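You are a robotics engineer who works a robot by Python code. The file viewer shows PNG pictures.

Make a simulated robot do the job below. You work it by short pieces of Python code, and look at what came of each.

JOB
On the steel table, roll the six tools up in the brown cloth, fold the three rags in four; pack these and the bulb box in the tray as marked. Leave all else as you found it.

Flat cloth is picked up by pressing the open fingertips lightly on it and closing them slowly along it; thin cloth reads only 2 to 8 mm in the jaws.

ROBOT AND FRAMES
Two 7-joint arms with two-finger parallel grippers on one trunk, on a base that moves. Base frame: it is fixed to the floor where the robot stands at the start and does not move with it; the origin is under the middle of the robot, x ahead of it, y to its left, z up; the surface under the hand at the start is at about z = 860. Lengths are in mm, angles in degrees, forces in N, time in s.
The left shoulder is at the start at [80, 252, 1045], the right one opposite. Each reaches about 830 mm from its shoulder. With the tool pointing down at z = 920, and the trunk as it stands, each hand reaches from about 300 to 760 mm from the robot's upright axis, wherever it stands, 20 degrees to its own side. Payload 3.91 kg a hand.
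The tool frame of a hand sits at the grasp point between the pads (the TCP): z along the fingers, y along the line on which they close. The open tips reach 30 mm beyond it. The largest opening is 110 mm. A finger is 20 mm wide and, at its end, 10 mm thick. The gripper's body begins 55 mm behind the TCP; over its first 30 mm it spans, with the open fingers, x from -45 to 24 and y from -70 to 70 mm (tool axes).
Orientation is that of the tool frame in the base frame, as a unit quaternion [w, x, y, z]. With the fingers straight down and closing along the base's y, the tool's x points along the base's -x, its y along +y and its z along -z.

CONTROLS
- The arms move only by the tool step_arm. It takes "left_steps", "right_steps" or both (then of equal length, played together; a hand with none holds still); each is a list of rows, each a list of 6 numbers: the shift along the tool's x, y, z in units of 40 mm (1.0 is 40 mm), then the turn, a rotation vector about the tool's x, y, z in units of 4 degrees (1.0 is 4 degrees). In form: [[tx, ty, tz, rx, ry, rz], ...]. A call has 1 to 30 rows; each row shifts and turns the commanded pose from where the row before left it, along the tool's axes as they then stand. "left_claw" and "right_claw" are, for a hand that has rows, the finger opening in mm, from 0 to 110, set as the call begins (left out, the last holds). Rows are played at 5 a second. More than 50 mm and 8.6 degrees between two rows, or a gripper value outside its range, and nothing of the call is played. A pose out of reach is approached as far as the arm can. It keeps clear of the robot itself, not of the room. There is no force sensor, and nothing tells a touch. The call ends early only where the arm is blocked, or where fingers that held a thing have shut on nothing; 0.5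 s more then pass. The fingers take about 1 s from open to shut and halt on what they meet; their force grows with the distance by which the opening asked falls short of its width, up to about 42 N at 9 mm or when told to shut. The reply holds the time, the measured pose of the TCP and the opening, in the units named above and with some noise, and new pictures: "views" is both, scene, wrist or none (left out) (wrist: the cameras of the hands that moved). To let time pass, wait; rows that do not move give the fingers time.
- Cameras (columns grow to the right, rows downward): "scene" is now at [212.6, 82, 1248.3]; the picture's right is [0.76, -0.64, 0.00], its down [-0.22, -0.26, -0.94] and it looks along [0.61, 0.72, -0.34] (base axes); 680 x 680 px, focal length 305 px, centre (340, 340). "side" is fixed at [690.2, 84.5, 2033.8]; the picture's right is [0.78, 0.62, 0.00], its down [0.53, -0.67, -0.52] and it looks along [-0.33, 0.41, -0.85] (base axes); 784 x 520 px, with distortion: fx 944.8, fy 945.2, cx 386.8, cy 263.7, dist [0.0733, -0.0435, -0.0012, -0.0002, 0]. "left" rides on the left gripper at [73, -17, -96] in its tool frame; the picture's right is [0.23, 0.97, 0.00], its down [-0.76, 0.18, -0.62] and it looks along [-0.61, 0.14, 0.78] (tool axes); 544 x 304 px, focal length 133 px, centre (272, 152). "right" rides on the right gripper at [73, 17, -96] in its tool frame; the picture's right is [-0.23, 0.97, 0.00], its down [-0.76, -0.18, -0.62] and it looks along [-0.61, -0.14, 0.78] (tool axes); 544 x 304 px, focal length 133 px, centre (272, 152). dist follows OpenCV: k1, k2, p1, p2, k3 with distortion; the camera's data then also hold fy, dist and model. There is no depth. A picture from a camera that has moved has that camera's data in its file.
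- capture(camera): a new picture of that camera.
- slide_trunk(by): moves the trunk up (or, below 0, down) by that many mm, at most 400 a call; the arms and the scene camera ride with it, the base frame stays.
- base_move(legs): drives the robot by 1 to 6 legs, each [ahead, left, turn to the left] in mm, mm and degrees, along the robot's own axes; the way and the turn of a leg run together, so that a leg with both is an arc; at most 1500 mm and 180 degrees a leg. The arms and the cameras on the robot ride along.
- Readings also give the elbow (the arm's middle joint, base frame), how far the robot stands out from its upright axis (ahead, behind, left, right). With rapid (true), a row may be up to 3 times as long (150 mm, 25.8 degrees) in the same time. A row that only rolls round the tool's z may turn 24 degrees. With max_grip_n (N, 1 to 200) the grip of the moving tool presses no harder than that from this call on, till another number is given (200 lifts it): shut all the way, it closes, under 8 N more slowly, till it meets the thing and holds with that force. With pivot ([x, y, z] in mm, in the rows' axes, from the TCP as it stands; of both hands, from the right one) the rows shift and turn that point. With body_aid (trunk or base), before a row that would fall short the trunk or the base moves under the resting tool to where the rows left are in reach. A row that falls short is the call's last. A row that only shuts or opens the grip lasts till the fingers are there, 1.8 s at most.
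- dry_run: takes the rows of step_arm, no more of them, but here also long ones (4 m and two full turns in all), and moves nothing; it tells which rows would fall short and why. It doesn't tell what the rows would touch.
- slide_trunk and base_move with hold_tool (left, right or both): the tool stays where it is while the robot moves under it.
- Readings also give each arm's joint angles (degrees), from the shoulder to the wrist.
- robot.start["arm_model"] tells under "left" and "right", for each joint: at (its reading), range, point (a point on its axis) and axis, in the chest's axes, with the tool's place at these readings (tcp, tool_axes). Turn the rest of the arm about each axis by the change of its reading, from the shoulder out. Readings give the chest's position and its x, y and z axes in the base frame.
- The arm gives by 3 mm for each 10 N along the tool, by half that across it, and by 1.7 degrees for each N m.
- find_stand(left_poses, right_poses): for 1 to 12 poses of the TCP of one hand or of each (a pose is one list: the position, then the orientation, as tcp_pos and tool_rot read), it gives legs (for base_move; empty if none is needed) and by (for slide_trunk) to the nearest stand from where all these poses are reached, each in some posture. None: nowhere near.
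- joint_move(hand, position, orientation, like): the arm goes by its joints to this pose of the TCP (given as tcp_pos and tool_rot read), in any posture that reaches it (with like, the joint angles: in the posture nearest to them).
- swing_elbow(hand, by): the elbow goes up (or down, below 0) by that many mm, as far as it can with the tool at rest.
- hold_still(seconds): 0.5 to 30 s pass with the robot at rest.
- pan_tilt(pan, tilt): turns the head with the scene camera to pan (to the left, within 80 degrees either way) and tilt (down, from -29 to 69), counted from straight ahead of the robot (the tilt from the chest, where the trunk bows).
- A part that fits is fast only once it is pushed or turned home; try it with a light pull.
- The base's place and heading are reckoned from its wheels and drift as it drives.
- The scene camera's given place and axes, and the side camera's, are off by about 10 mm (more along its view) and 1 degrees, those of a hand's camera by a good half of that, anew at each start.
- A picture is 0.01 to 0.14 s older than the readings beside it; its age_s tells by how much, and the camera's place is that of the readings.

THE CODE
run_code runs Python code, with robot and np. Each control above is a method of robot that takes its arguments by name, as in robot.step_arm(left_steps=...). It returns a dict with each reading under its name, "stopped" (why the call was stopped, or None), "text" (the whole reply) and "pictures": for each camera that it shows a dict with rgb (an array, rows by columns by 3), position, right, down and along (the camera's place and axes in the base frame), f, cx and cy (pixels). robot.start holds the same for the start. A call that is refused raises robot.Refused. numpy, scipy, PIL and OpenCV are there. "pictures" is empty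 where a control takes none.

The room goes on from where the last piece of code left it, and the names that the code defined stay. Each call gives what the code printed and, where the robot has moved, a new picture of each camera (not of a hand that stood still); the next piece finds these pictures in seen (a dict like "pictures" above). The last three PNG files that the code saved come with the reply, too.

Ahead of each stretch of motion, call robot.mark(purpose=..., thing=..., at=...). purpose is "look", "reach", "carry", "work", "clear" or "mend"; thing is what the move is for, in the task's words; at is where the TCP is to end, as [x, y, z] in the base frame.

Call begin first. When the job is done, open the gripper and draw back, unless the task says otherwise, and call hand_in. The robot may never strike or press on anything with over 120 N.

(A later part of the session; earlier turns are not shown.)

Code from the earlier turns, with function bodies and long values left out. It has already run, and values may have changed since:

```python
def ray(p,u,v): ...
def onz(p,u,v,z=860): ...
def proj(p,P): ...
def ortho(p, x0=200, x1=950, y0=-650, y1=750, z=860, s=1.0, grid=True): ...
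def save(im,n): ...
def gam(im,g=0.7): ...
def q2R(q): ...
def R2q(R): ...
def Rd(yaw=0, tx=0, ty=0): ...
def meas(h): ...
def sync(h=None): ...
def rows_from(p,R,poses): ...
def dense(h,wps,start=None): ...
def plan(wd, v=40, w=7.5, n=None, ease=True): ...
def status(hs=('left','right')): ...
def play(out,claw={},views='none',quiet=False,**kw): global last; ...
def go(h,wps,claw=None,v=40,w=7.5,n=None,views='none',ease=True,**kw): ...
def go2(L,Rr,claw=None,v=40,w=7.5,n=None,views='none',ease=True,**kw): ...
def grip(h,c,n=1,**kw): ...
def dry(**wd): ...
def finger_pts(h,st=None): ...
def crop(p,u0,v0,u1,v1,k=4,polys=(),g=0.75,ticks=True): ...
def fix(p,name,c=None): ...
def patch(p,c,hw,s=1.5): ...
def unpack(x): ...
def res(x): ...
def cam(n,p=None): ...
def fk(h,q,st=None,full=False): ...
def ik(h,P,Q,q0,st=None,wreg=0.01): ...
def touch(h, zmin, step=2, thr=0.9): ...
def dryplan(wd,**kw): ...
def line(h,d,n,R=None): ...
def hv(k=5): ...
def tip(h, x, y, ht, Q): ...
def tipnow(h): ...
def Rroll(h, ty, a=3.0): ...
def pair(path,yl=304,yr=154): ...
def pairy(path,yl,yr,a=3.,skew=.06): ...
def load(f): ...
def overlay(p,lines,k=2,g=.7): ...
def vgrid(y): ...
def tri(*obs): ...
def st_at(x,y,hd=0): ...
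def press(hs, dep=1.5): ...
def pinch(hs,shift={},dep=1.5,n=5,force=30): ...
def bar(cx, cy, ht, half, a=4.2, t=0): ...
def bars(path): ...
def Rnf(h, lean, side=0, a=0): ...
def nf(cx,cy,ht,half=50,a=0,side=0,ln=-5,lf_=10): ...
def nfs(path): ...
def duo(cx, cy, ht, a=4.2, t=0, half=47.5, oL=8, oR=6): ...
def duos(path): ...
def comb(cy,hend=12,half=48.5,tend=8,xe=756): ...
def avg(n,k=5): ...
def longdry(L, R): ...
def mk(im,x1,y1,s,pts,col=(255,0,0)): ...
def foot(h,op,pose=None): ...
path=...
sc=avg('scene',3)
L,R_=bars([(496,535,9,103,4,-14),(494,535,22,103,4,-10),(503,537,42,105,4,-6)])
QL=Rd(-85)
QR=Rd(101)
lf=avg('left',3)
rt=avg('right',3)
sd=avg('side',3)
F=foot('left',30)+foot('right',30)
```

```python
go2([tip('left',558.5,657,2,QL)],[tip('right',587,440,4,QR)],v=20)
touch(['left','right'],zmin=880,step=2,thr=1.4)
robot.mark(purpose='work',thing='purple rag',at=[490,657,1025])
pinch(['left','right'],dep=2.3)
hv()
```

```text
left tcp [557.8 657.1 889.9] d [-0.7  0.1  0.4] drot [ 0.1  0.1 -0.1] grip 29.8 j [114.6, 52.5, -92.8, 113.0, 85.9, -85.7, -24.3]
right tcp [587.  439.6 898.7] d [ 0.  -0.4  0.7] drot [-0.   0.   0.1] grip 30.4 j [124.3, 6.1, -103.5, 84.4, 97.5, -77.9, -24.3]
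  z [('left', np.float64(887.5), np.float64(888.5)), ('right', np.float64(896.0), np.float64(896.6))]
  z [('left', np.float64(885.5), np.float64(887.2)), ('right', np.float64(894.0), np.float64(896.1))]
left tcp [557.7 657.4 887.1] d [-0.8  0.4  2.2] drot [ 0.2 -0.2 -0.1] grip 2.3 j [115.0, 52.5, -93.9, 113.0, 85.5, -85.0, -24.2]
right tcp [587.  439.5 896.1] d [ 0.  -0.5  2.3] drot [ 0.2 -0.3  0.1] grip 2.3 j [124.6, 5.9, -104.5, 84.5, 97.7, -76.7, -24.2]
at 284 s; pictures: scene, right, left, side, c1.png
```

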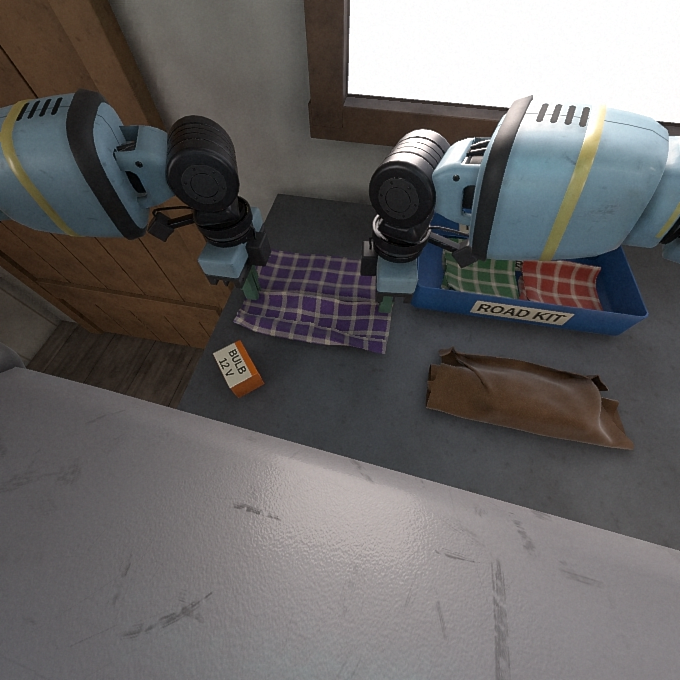

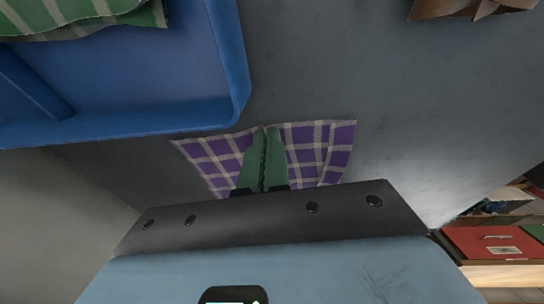

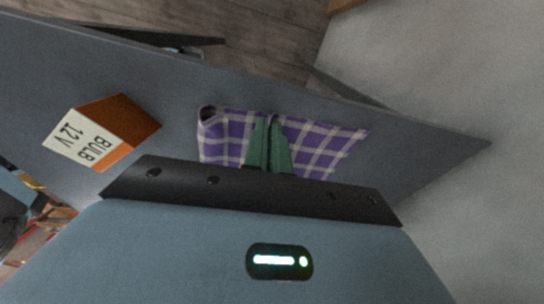

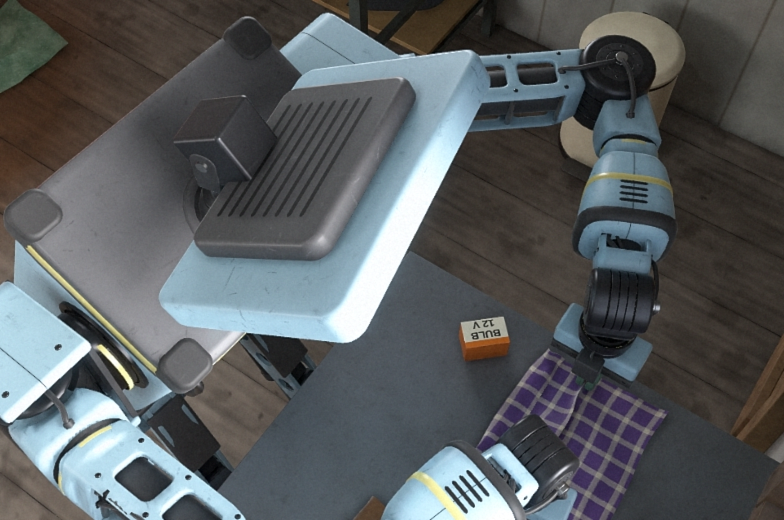

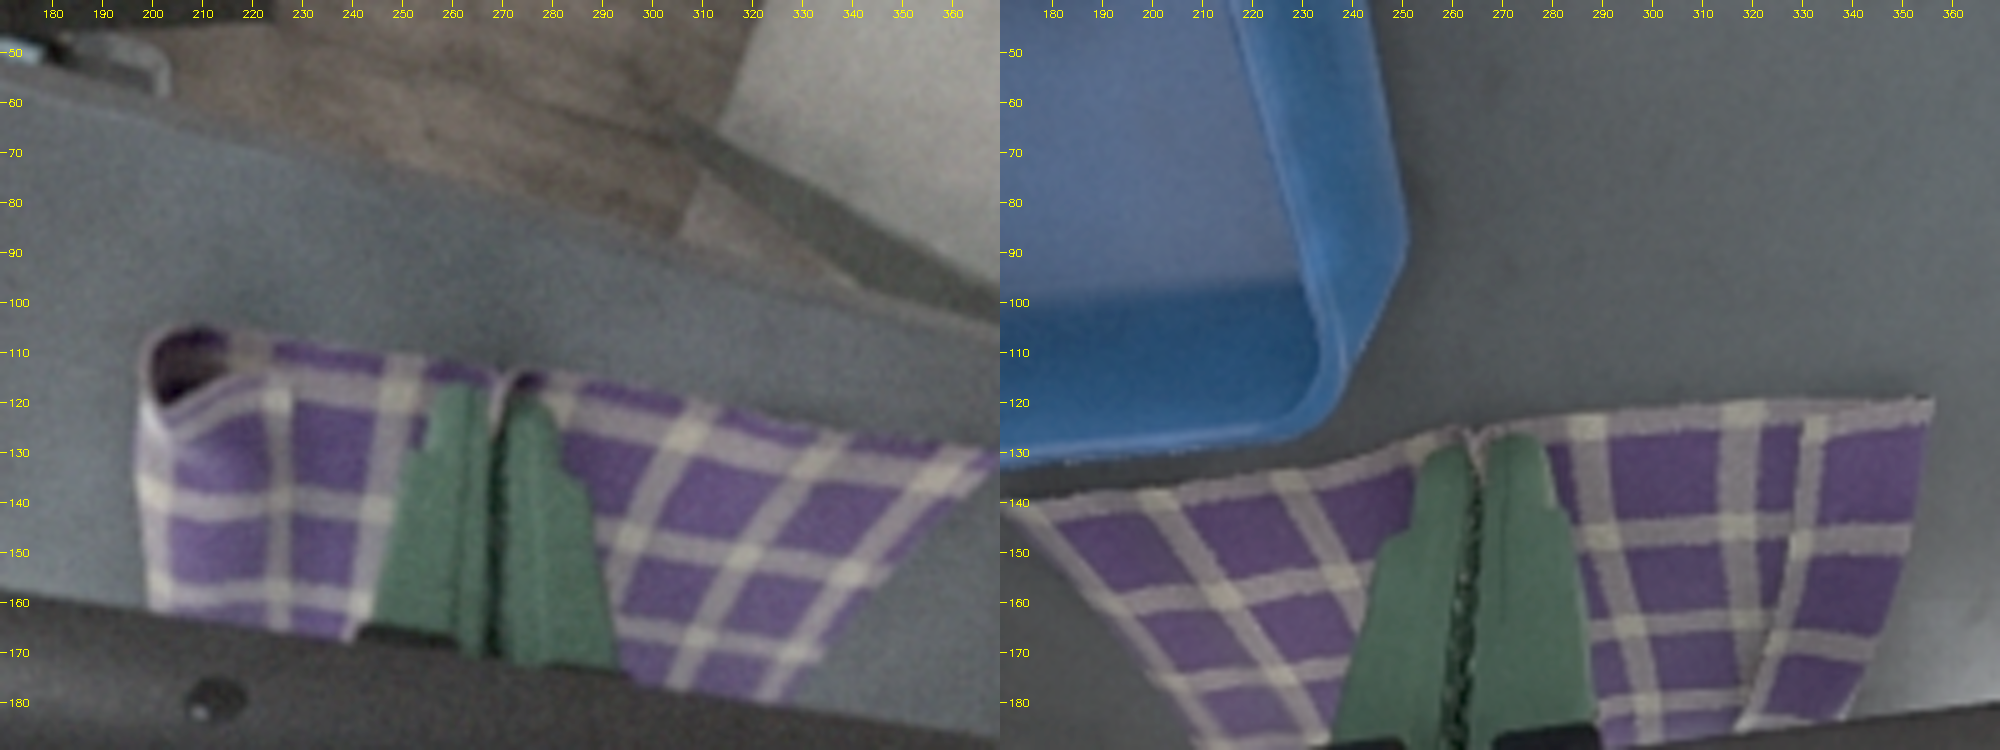

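```python
Lf=[tip('left',557,657,15,QL),tip('left',540,661,80,Rd(-87)),tip('left',500,665,128,Rd(-89)),tip('left',480,666,138,Rd(-90))]
Rf=[tip('right',585,440,15,QR),tip('right',558,442,80,Rd(97)),tip('right',505,444,128,Rd(92)),tip('right',481,445,138,Rd(90))]
lay=[(497,555.5,112,110.5,0,8),(542,555.5,72,110.5,0,16),(585,555.5,32,110.5,0,23),(609,555.5,9,110.5,0,27)]
rel=[(612,555.5,10,110.5,0,27),(628,555.5,13,110.5,0,26),(639,555.5,30,110.5,0,20),(637,555.5,60,110.5,0,10)]
L,R_=bars(lay+rel)
longdry(Lf+L,Rf+R_)
if dryplan({'left':Lf,'right':Rf},v=28): go2(Lf,Rf,v=28)
sc=avg('scene',3); rt=avg('right',3); lf=avg('left',3)
save(np.hstack([gam(crop(lf,200,40,340,190,6),0.6),gam(crop(rt,200,40,340,190,6),0.6)]),'b')
```

```text
every row is in reach
dry: every row is in reach
left tcp [ 479.2  666.4 1026.2] d [-0.8  0.4  0.7] drot [ 0.1 -0.1 -0.1] grip 2.3 j [129.1, 60.3, -83.4, 127.8, 104.1, -99.3, -21.2]
right tcp [ 480.9  444.8 1033.2] d [-0.1 -0.2  1.2] drot [ 0.2 -0.  -0.1] grip 2.3 j [139.9, 9.0, -94.2, 103.4, 110.8, -84.5, 2.8]
at 287 s; pictures: scene, right, left, side, b.png
```

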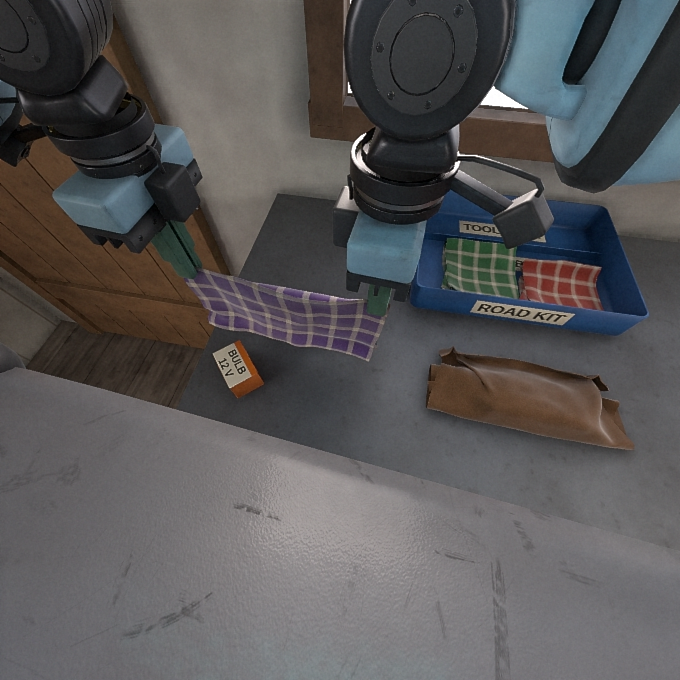

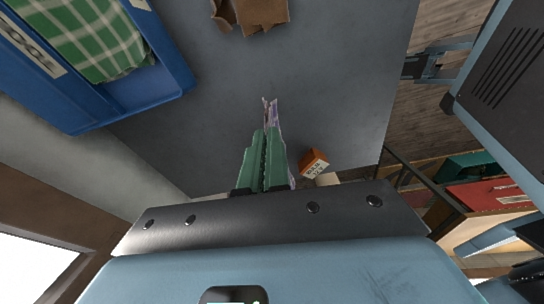

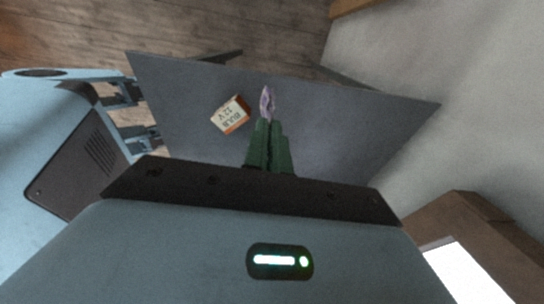

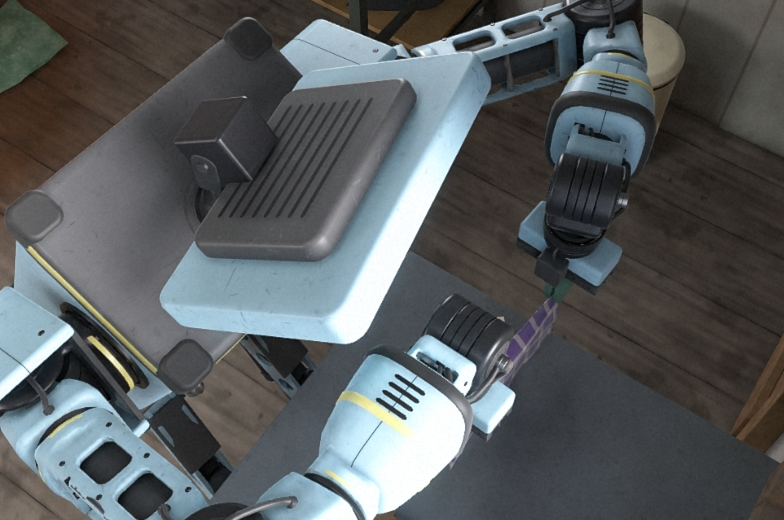

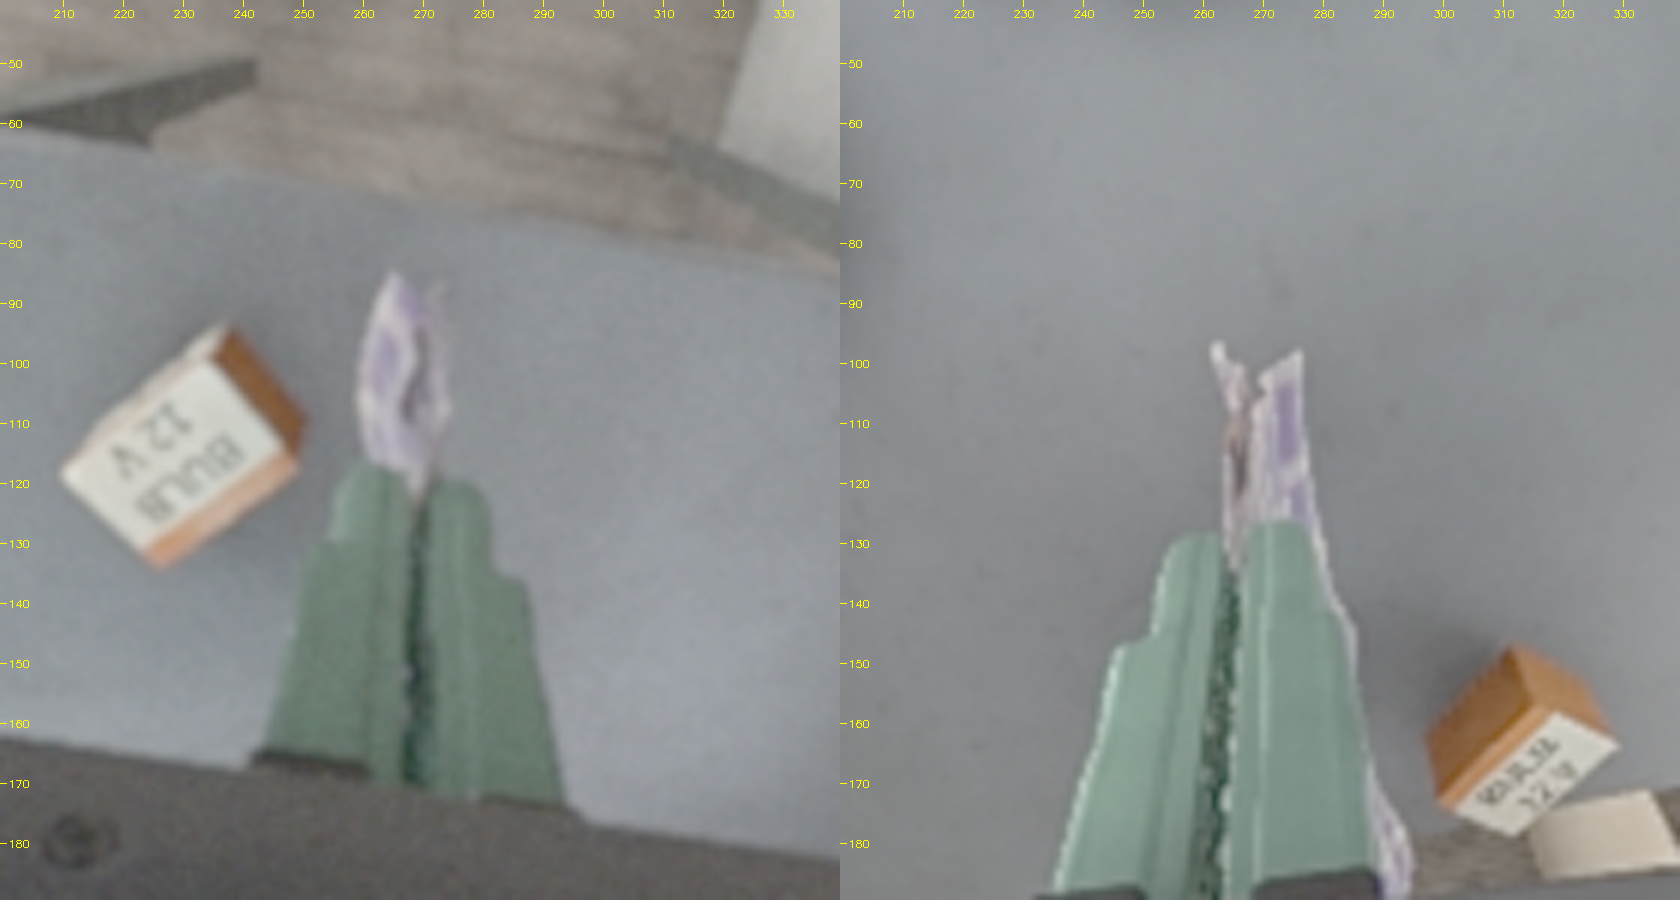

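```python
robot.mark(purpose='work',thing='purple rag',at=[623,666,893])
L,R_=bars(lay)
if dryplan({'left':L,'right':R_},v=26):
    go2(L,R_,v=26)
    L,R_=bars(rel)
    go2(L,R_,claw=12,v=14)
sc=avg('scene',3); sd=avg('side',3)
save(np.hstack([gam(ortho(sc,440,660,410,710,z=864,s=3),0.7),gam(ortho(sd,440,660,410,710,z=864,s=3),0.7)]),'a')
```

```text
dry: every row is in reach
left tcp [622.2 666.4 894.3] d [-0.4  0.4  1.1] drot [-0.  -0.2 -0.1] grip 2.3 j [114.5, 34.5, -93.8, 71.5, 105.4, -104.9, -51.7]
right tcp [622.9 444.3 900.3] d [ 0.3 -0.7  0.6] drot [-0.1 -0.   0.1] grip 2.3 j [116.3, -9.0, -99.5, 38.6, 115.8, -101.3, -42.0]
left tcp [641.4 666.7 947.9] d [-0.8  0.7  0.9] drot [-0.   0.1 -0. ] grip 12.3 j [120.9, 40.2, -91.7, 83.4, 98.9, -97.5, -46.4]
right tcp [641.7 444.7 954.1] d [-0.5 -0.3  0.6] drot [-0.1 -0.1  0.3] grip 12.3 j [126.1, -2.2, -100.8, 56.8, 111.0, -90.6, -32.8]
at 292 s; pictures: scene, right, left, side, a.png
```

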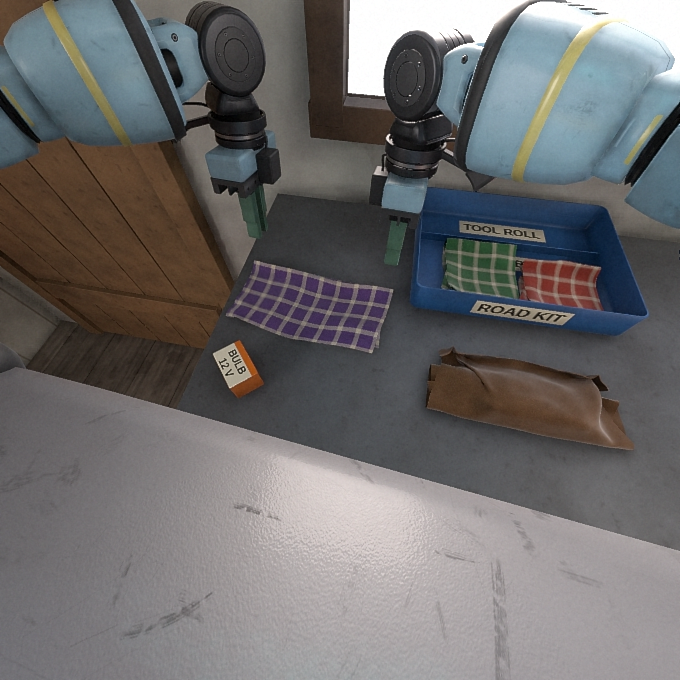

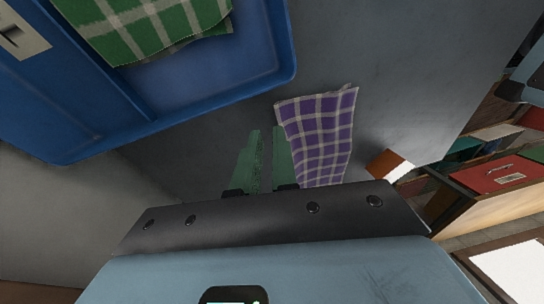

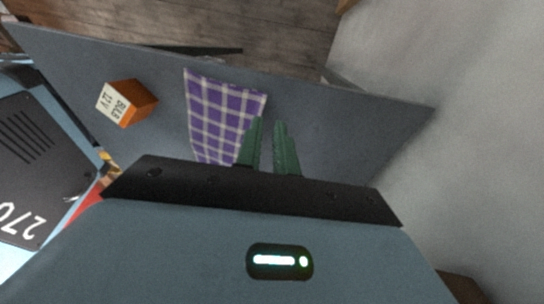

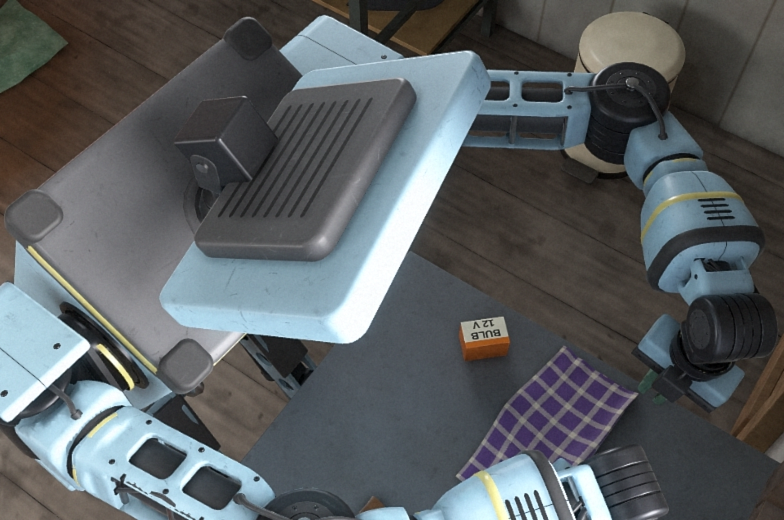

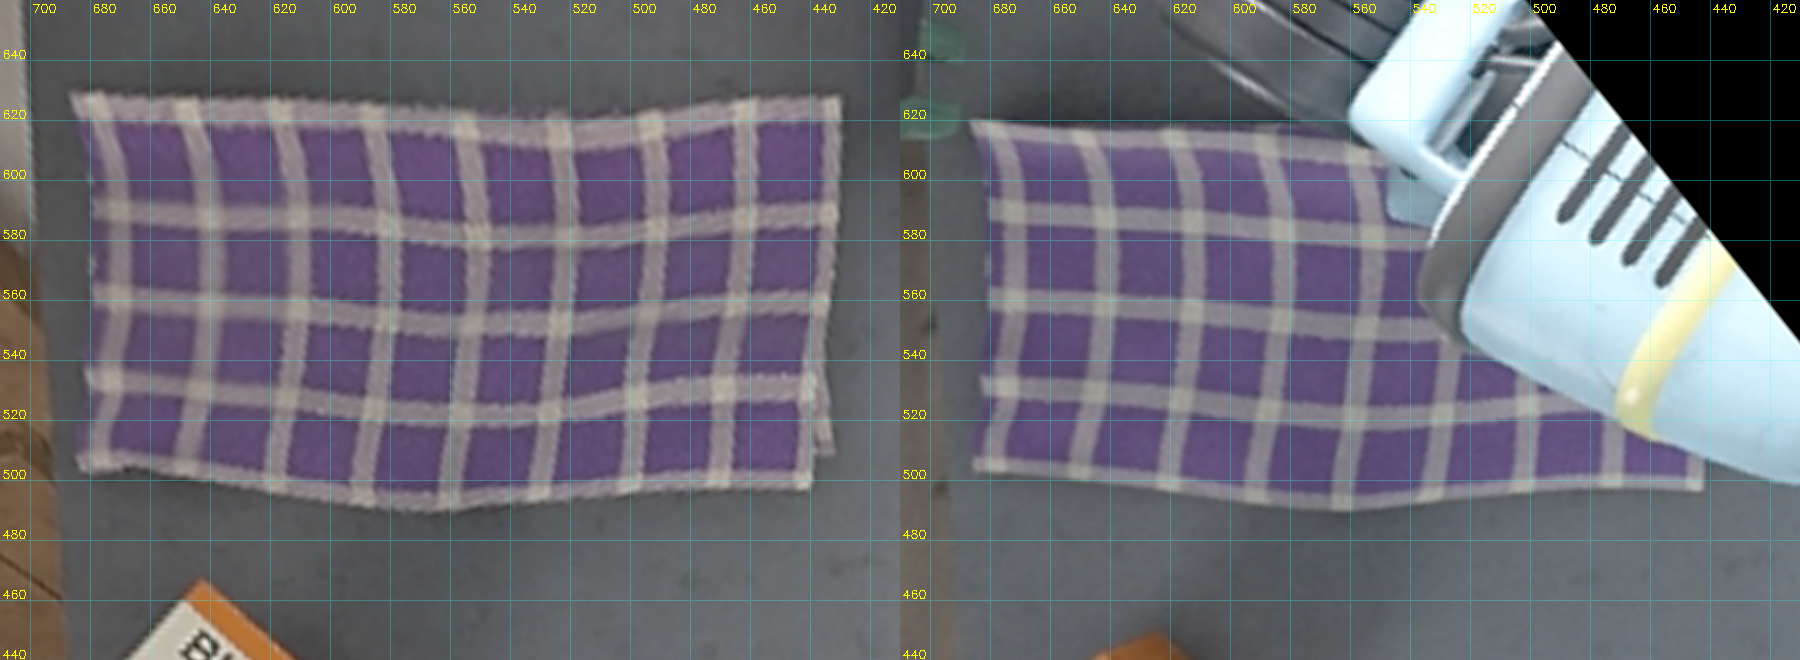

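```python
robot.mark(purpose='reach',thing='purple rag',at=[507,561,888])
pth=[(600,558,62,40,0,76,3,5),(563,559,44,78,0,52,5,9),(554.5,559,22,88,0,47.5,5,9)]
L,R_=duos(pth)
if dryplan({'left':L,'right':R_},v=30): go2(L,R_,claw=32,v=30)
lf=avg('left',3); rt=avg('right',3)
F=foot('left',32)+foot('right',32)
save(np.hstack([mk(gam(ortho(lf,470,560,490,630,z=864,s=6),0.6),560,630,6,F),mk(gam(ortho(rt,550,640,490,630,z=865,s=6),0.6),640,630,6,F)]),'b')
```

```text
dry: right hand would fall short: row 10, 11, 12, 13, 14 (row 10: the arm would meet the robot's body; short by 6.0 mm and 4.0 degrees; no clear posture reaches the last pose from here; it does with the base 100.0 mm ahead and 0.0 to the left; it does with the tool turned by [15.0, -1.0, -2.0] degrees about the base axes; with body_aid the robot looks for a place from which the rows are in reach)
at 292 s; pictures: scene, side, b.png
```

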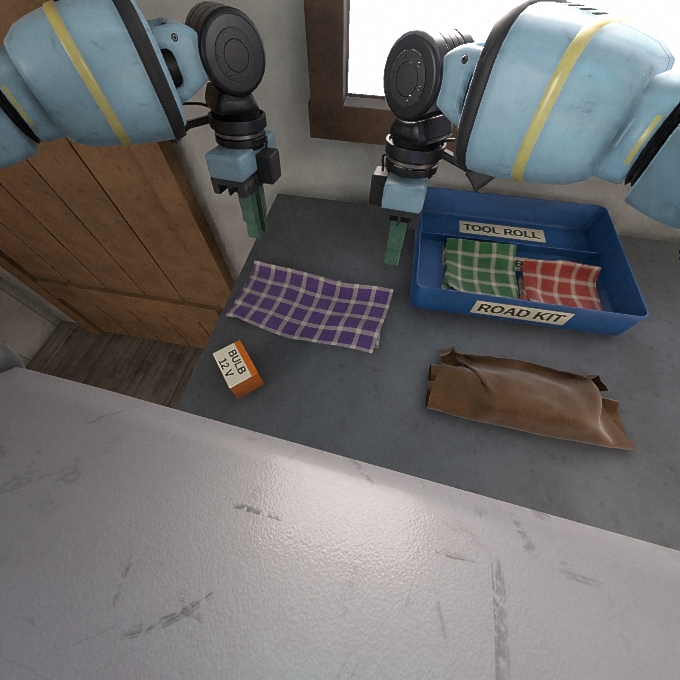

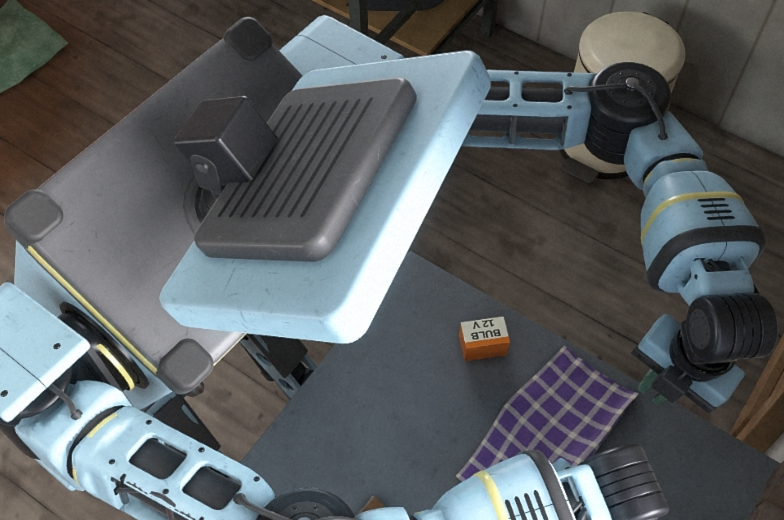

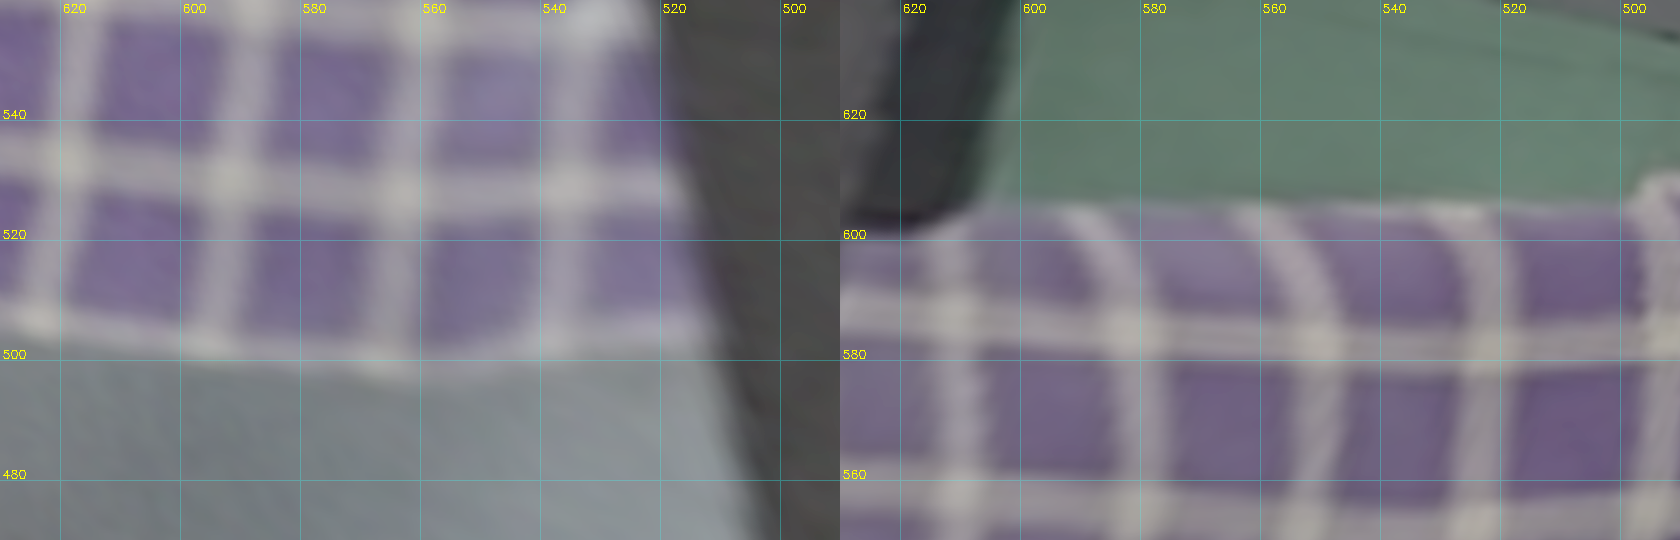

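```python
for nm,pth in [('oR3',[(600,558,62,40,0,76,5,2),(563,559,44,78,0,52,11,3),(554.5,559,22,88,0,47.5,11,3),(554.5,559,0,88,0,47.5,11,3)]),
               ('oR0',[(600,558,62,40,0,76,5,0),(563,559,44,78,0,52,14,0),(554.5,559,22,88,0,47.5,14,0),(554.5,559,0,88,0,47.5,14,0)]),
               ('oR-4',[(600,558,62,40,0,76,5,-2),(563,559,44,78,0,52,18,-4),(554.5,559,22,88,0,47.5,18,-4),(554.5,559,0,88,0,47.5,18,-4)]),
               ('swap',[(600,558,62,-40,0,76,5,3),(563,559,44,-80,0,52,9,5),(554.5,559,22,-92,0,47.5,9,5),(554.5,559,0,-92,0,47.5,9,5)])]:
    L,R_=duos(pth); print(nm); dryplan({'left':L,'right':R_},v=30)
```

```text
oR3
dry: right hand would fall short: row 12, 13 (row 12: the arm would meet the robot's body; short by 6.0 mm and 3.0 degrees; no clear posture reaches the last pose from here; it does with the base 100.0 mm ahead and 0.0 to the left; it does with the tool turned by [15.0, -1.0, -1.0] degrees about the base axes; with body_aid the robot looks for a place from which the rows are in reach)
oR0
dry: every row is in reach
oR-4
dry: every row is in reach
swap
dry: every row is in reach
at 292 s; pictures: scene, side
```

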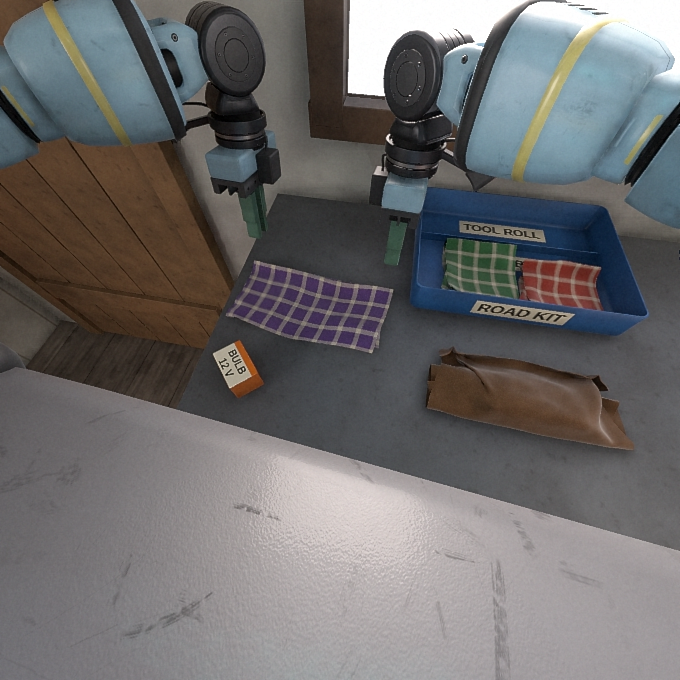

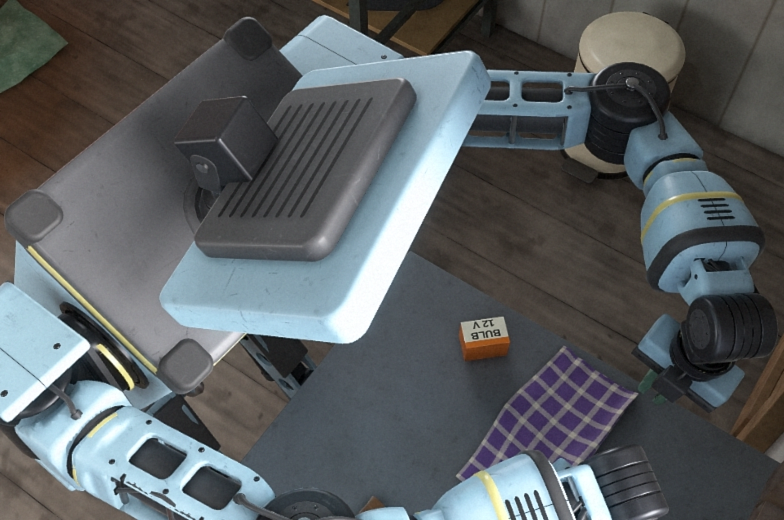

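```python
robot.mark(purpose='reach',thing='purple rag',at=[602,557,888])
pth=[(600,558,62,-40,0,76,5,3),(563,559,44,-80,0,52,9,5),(554.5,559,22,-92,0,47.5,9,5)]
L,R_=duos(pth)
if dryplan({'left':L,'right':R_},v=30): go2(L,R_,claw=32,v=30)
lf=avg('left',3); rt=avg('right',3)
F=foot('left',32)+foot('right',32)
save(np.vstack([mk(gam(ortho(lf,560,640,420,700,z=865,s=5),0.6),640,700,5,F),mk(gam(ortho(rt,470,550,420,700,z=864,s=5),0.6),550,700,5,F)]),'b')
```

```text
dry: every row is in reach
left tcp [606.5 558.2 909.5] d [-0.2  1.   0.4] drot [-0.   0.1 -0.1] grip 32.4 j [115.8, 30.9, -90.2, 91.0, 95.5, -93.4, -121.8]
right tcp [503.9 559.4 916.6] d [-0.5 -1.3  0.7] drot [-0.3 -0.   0. ] grip 32.4 j [129.7, -12.7, -103.7, 82.6, 98.4, -76.3, 95.5]
at 295 s; pictures: scene, right, left, side, b.png
```

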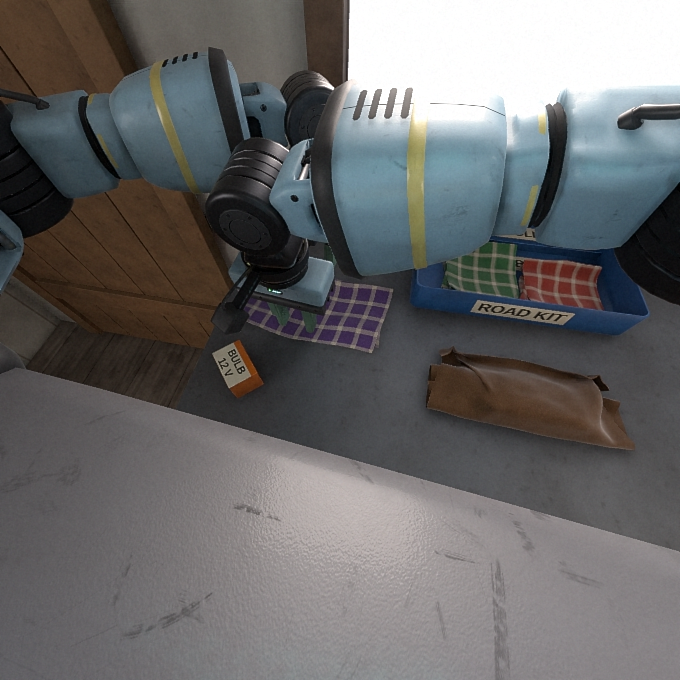

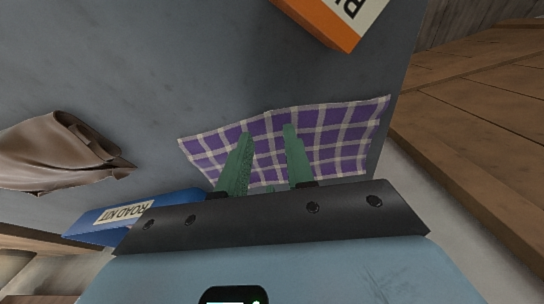

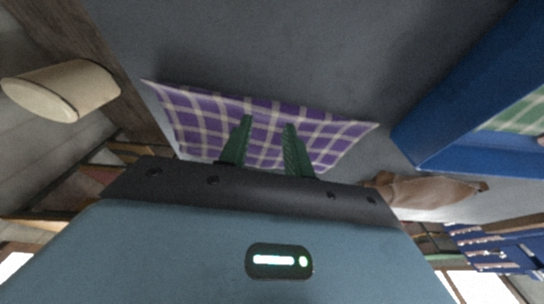

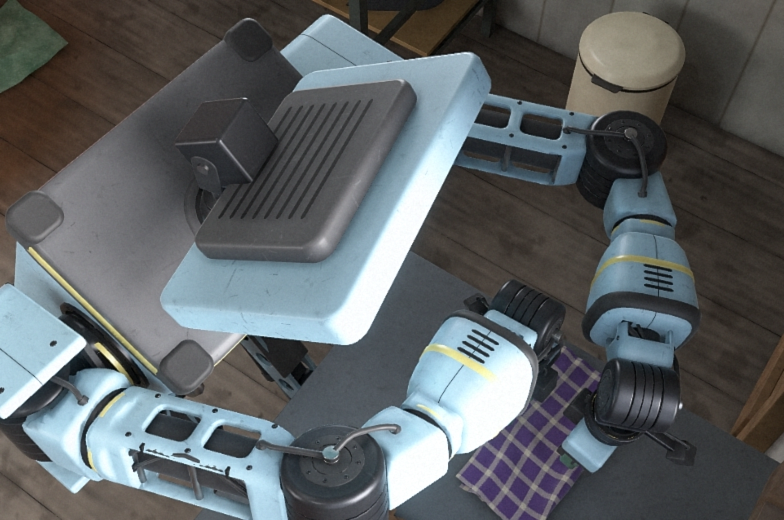

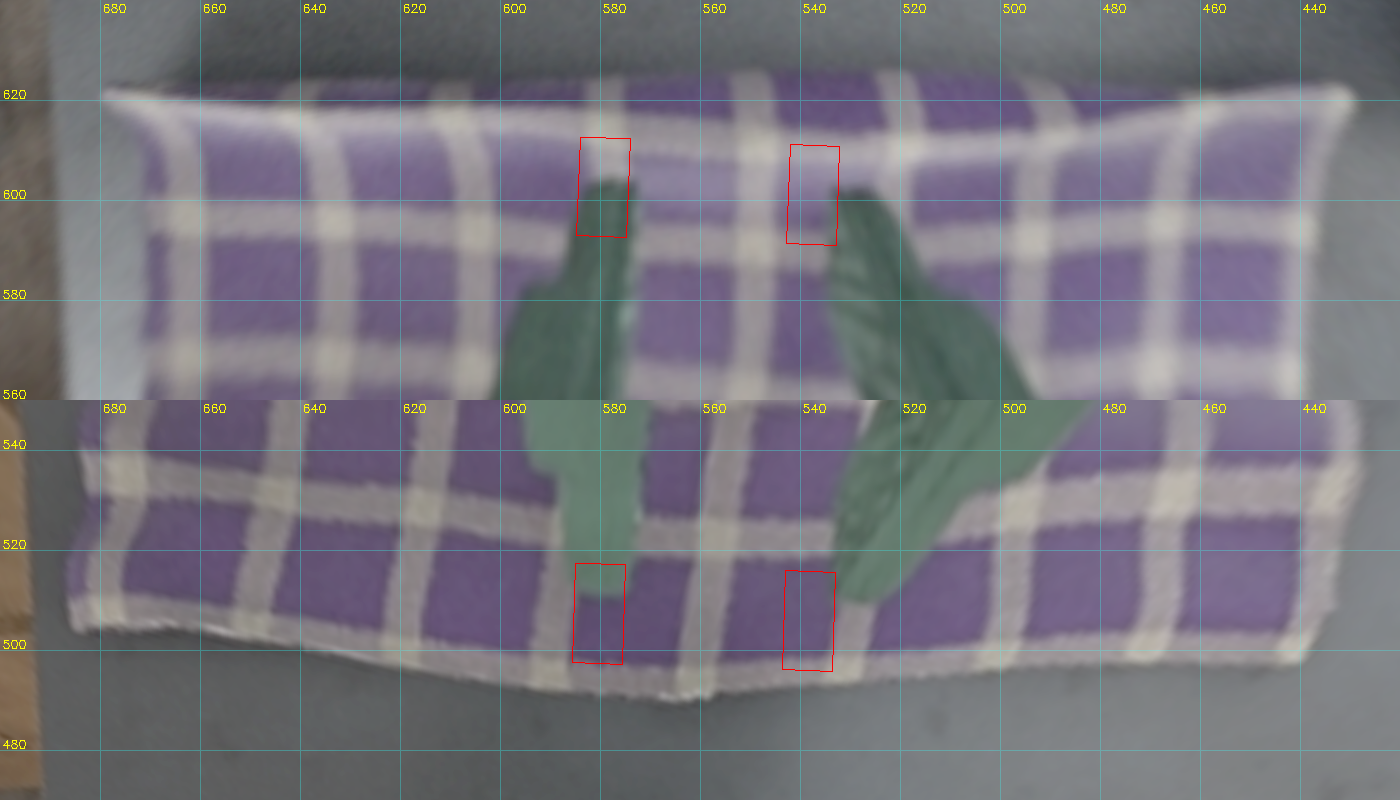

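```python
L,R_=duos([(556,557,6,-95,0,46.2,9,5)])
go2(L,R_,v=20)
touch(['left','right'],zmin=880,step=2,thr=1.4)
robot.mark(purpose='work',thing='purple rag',at=[580,520,1047])
pinch(['left','right'],dep=2.3)
hv()
```

```text
left tcp [605.9 553.3 894.1] d [-0.8  0.7  1. ] drot [-0.1 -0.  -0.2] grip 32.4 j [114.3, 30.0, -90.7, 90.6, 94.0, -92.4, -124.5]
right tcp [507.3 560.9 900.6] d [-0.1 -0.4  0.7] drot [-0.2 -0.  -0.2] grip 32.4 j [128.1, -13.4, -105.1, 81.3, 97.4, -75.4, 98.1]
  z [('left', np.float64(891.1), np.float64(891.8)), ('right', np.float64(897.9), np.float64(898.5))]
  z [('left', np.float64(889.1), np.float64(889.9)), ('right', np.float64(895.9), np.float64(896.8))]
  z [('left', np.float64(887.1), np.float64(888.3)), ('right', np.float64(893.9), np.float64(896.6))]
  z [('left', np.float64(885.1), np.float64(887.9))]
left tcp [605.9 552.6 888.1] d [-0.8  0.   2.5] drot [-0.1  0.1 -0.2] grip 2.9 j [113.6, 29.8, -90.7, 90.2, 93.4, -92.1, -124.7]
right tcp [506.8 560.6 896.6] d [-0.6 -0.7  2.4] drot [ 0.1 -0.1 -0. ] grip 2.9 j [127.5, -13.2, -105.3, 81.4, 96.8, -75.0, 98.3]
at 302 s; pictures: scene, right, left, side, c1.png
```

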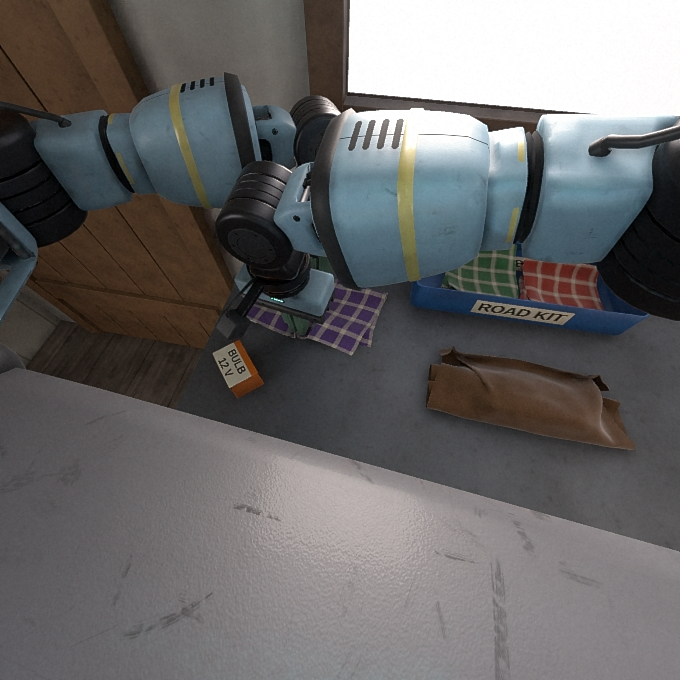

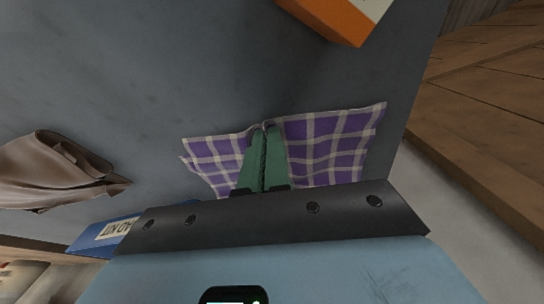

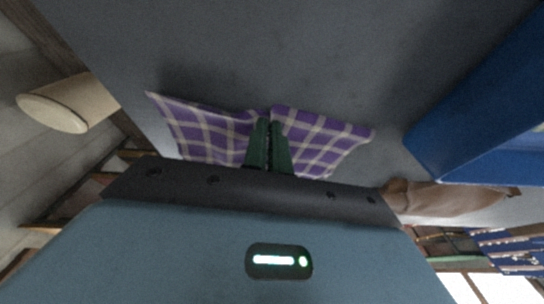

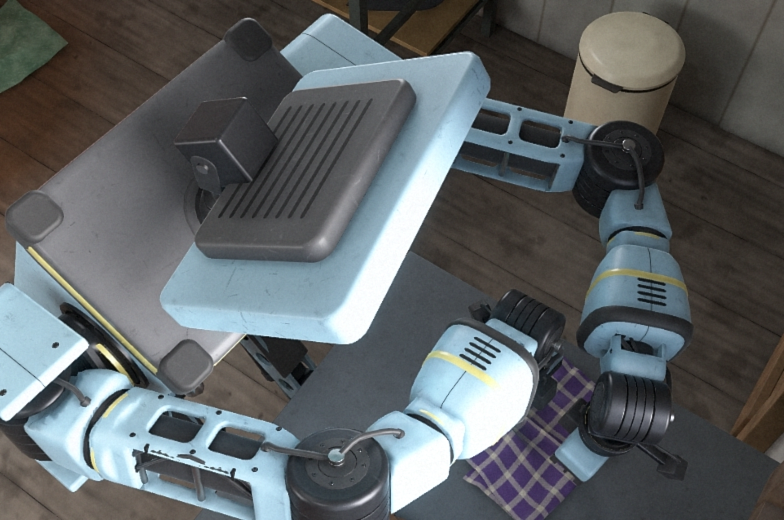

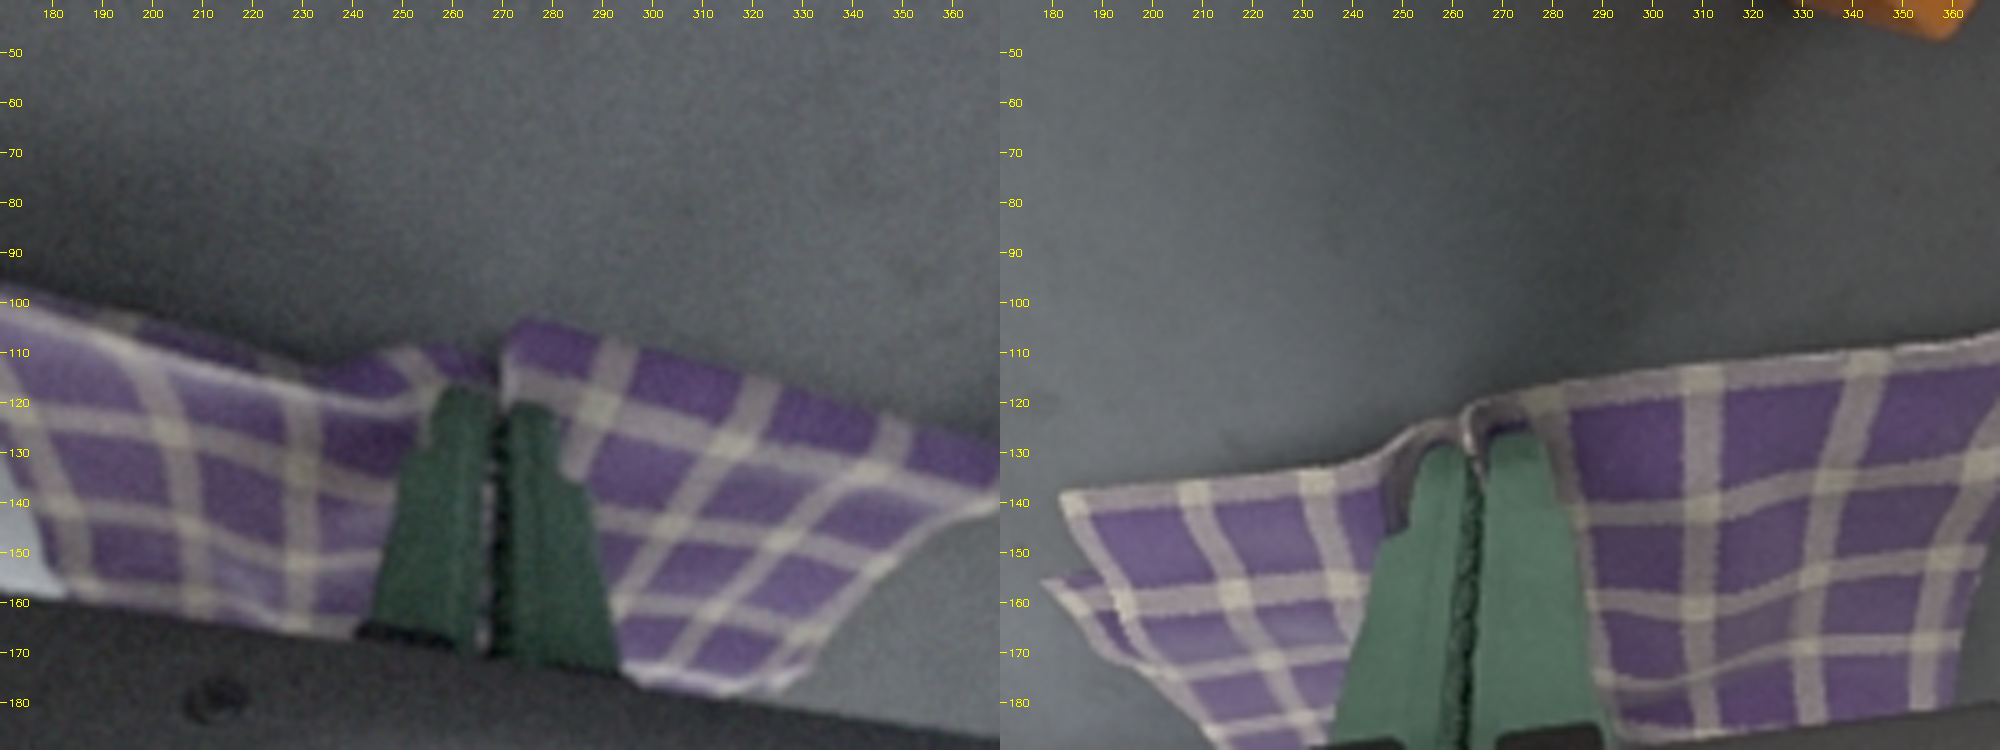

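```python
lf=avg('left',5); rt=avg('right',5); sc=avg('scene',5); sd=avg('side',5)
F=foot('left',3)+foot('right',3)
save(np.vstack([mk(gam(ortho(lf,540,640,420,700,z=862,s=5),0.6),640,700,5,F),mk(gam(ortho(rt,470,580,420,700,z=862,s=5),0.6),580,700,5,F)]),'b')
save(np.hstack([gam(ortho(sc,470,640,410,560,z=862,s=5),0.7),gam(ortho(sd,470,640,410,560,z=862,s=5),0.7)]),'a')
save(gam(crop(rt,235,105,295,150,16),0.6),'c')
```

```text
at 302 s; pictures: b.png, a.png, c.png
```

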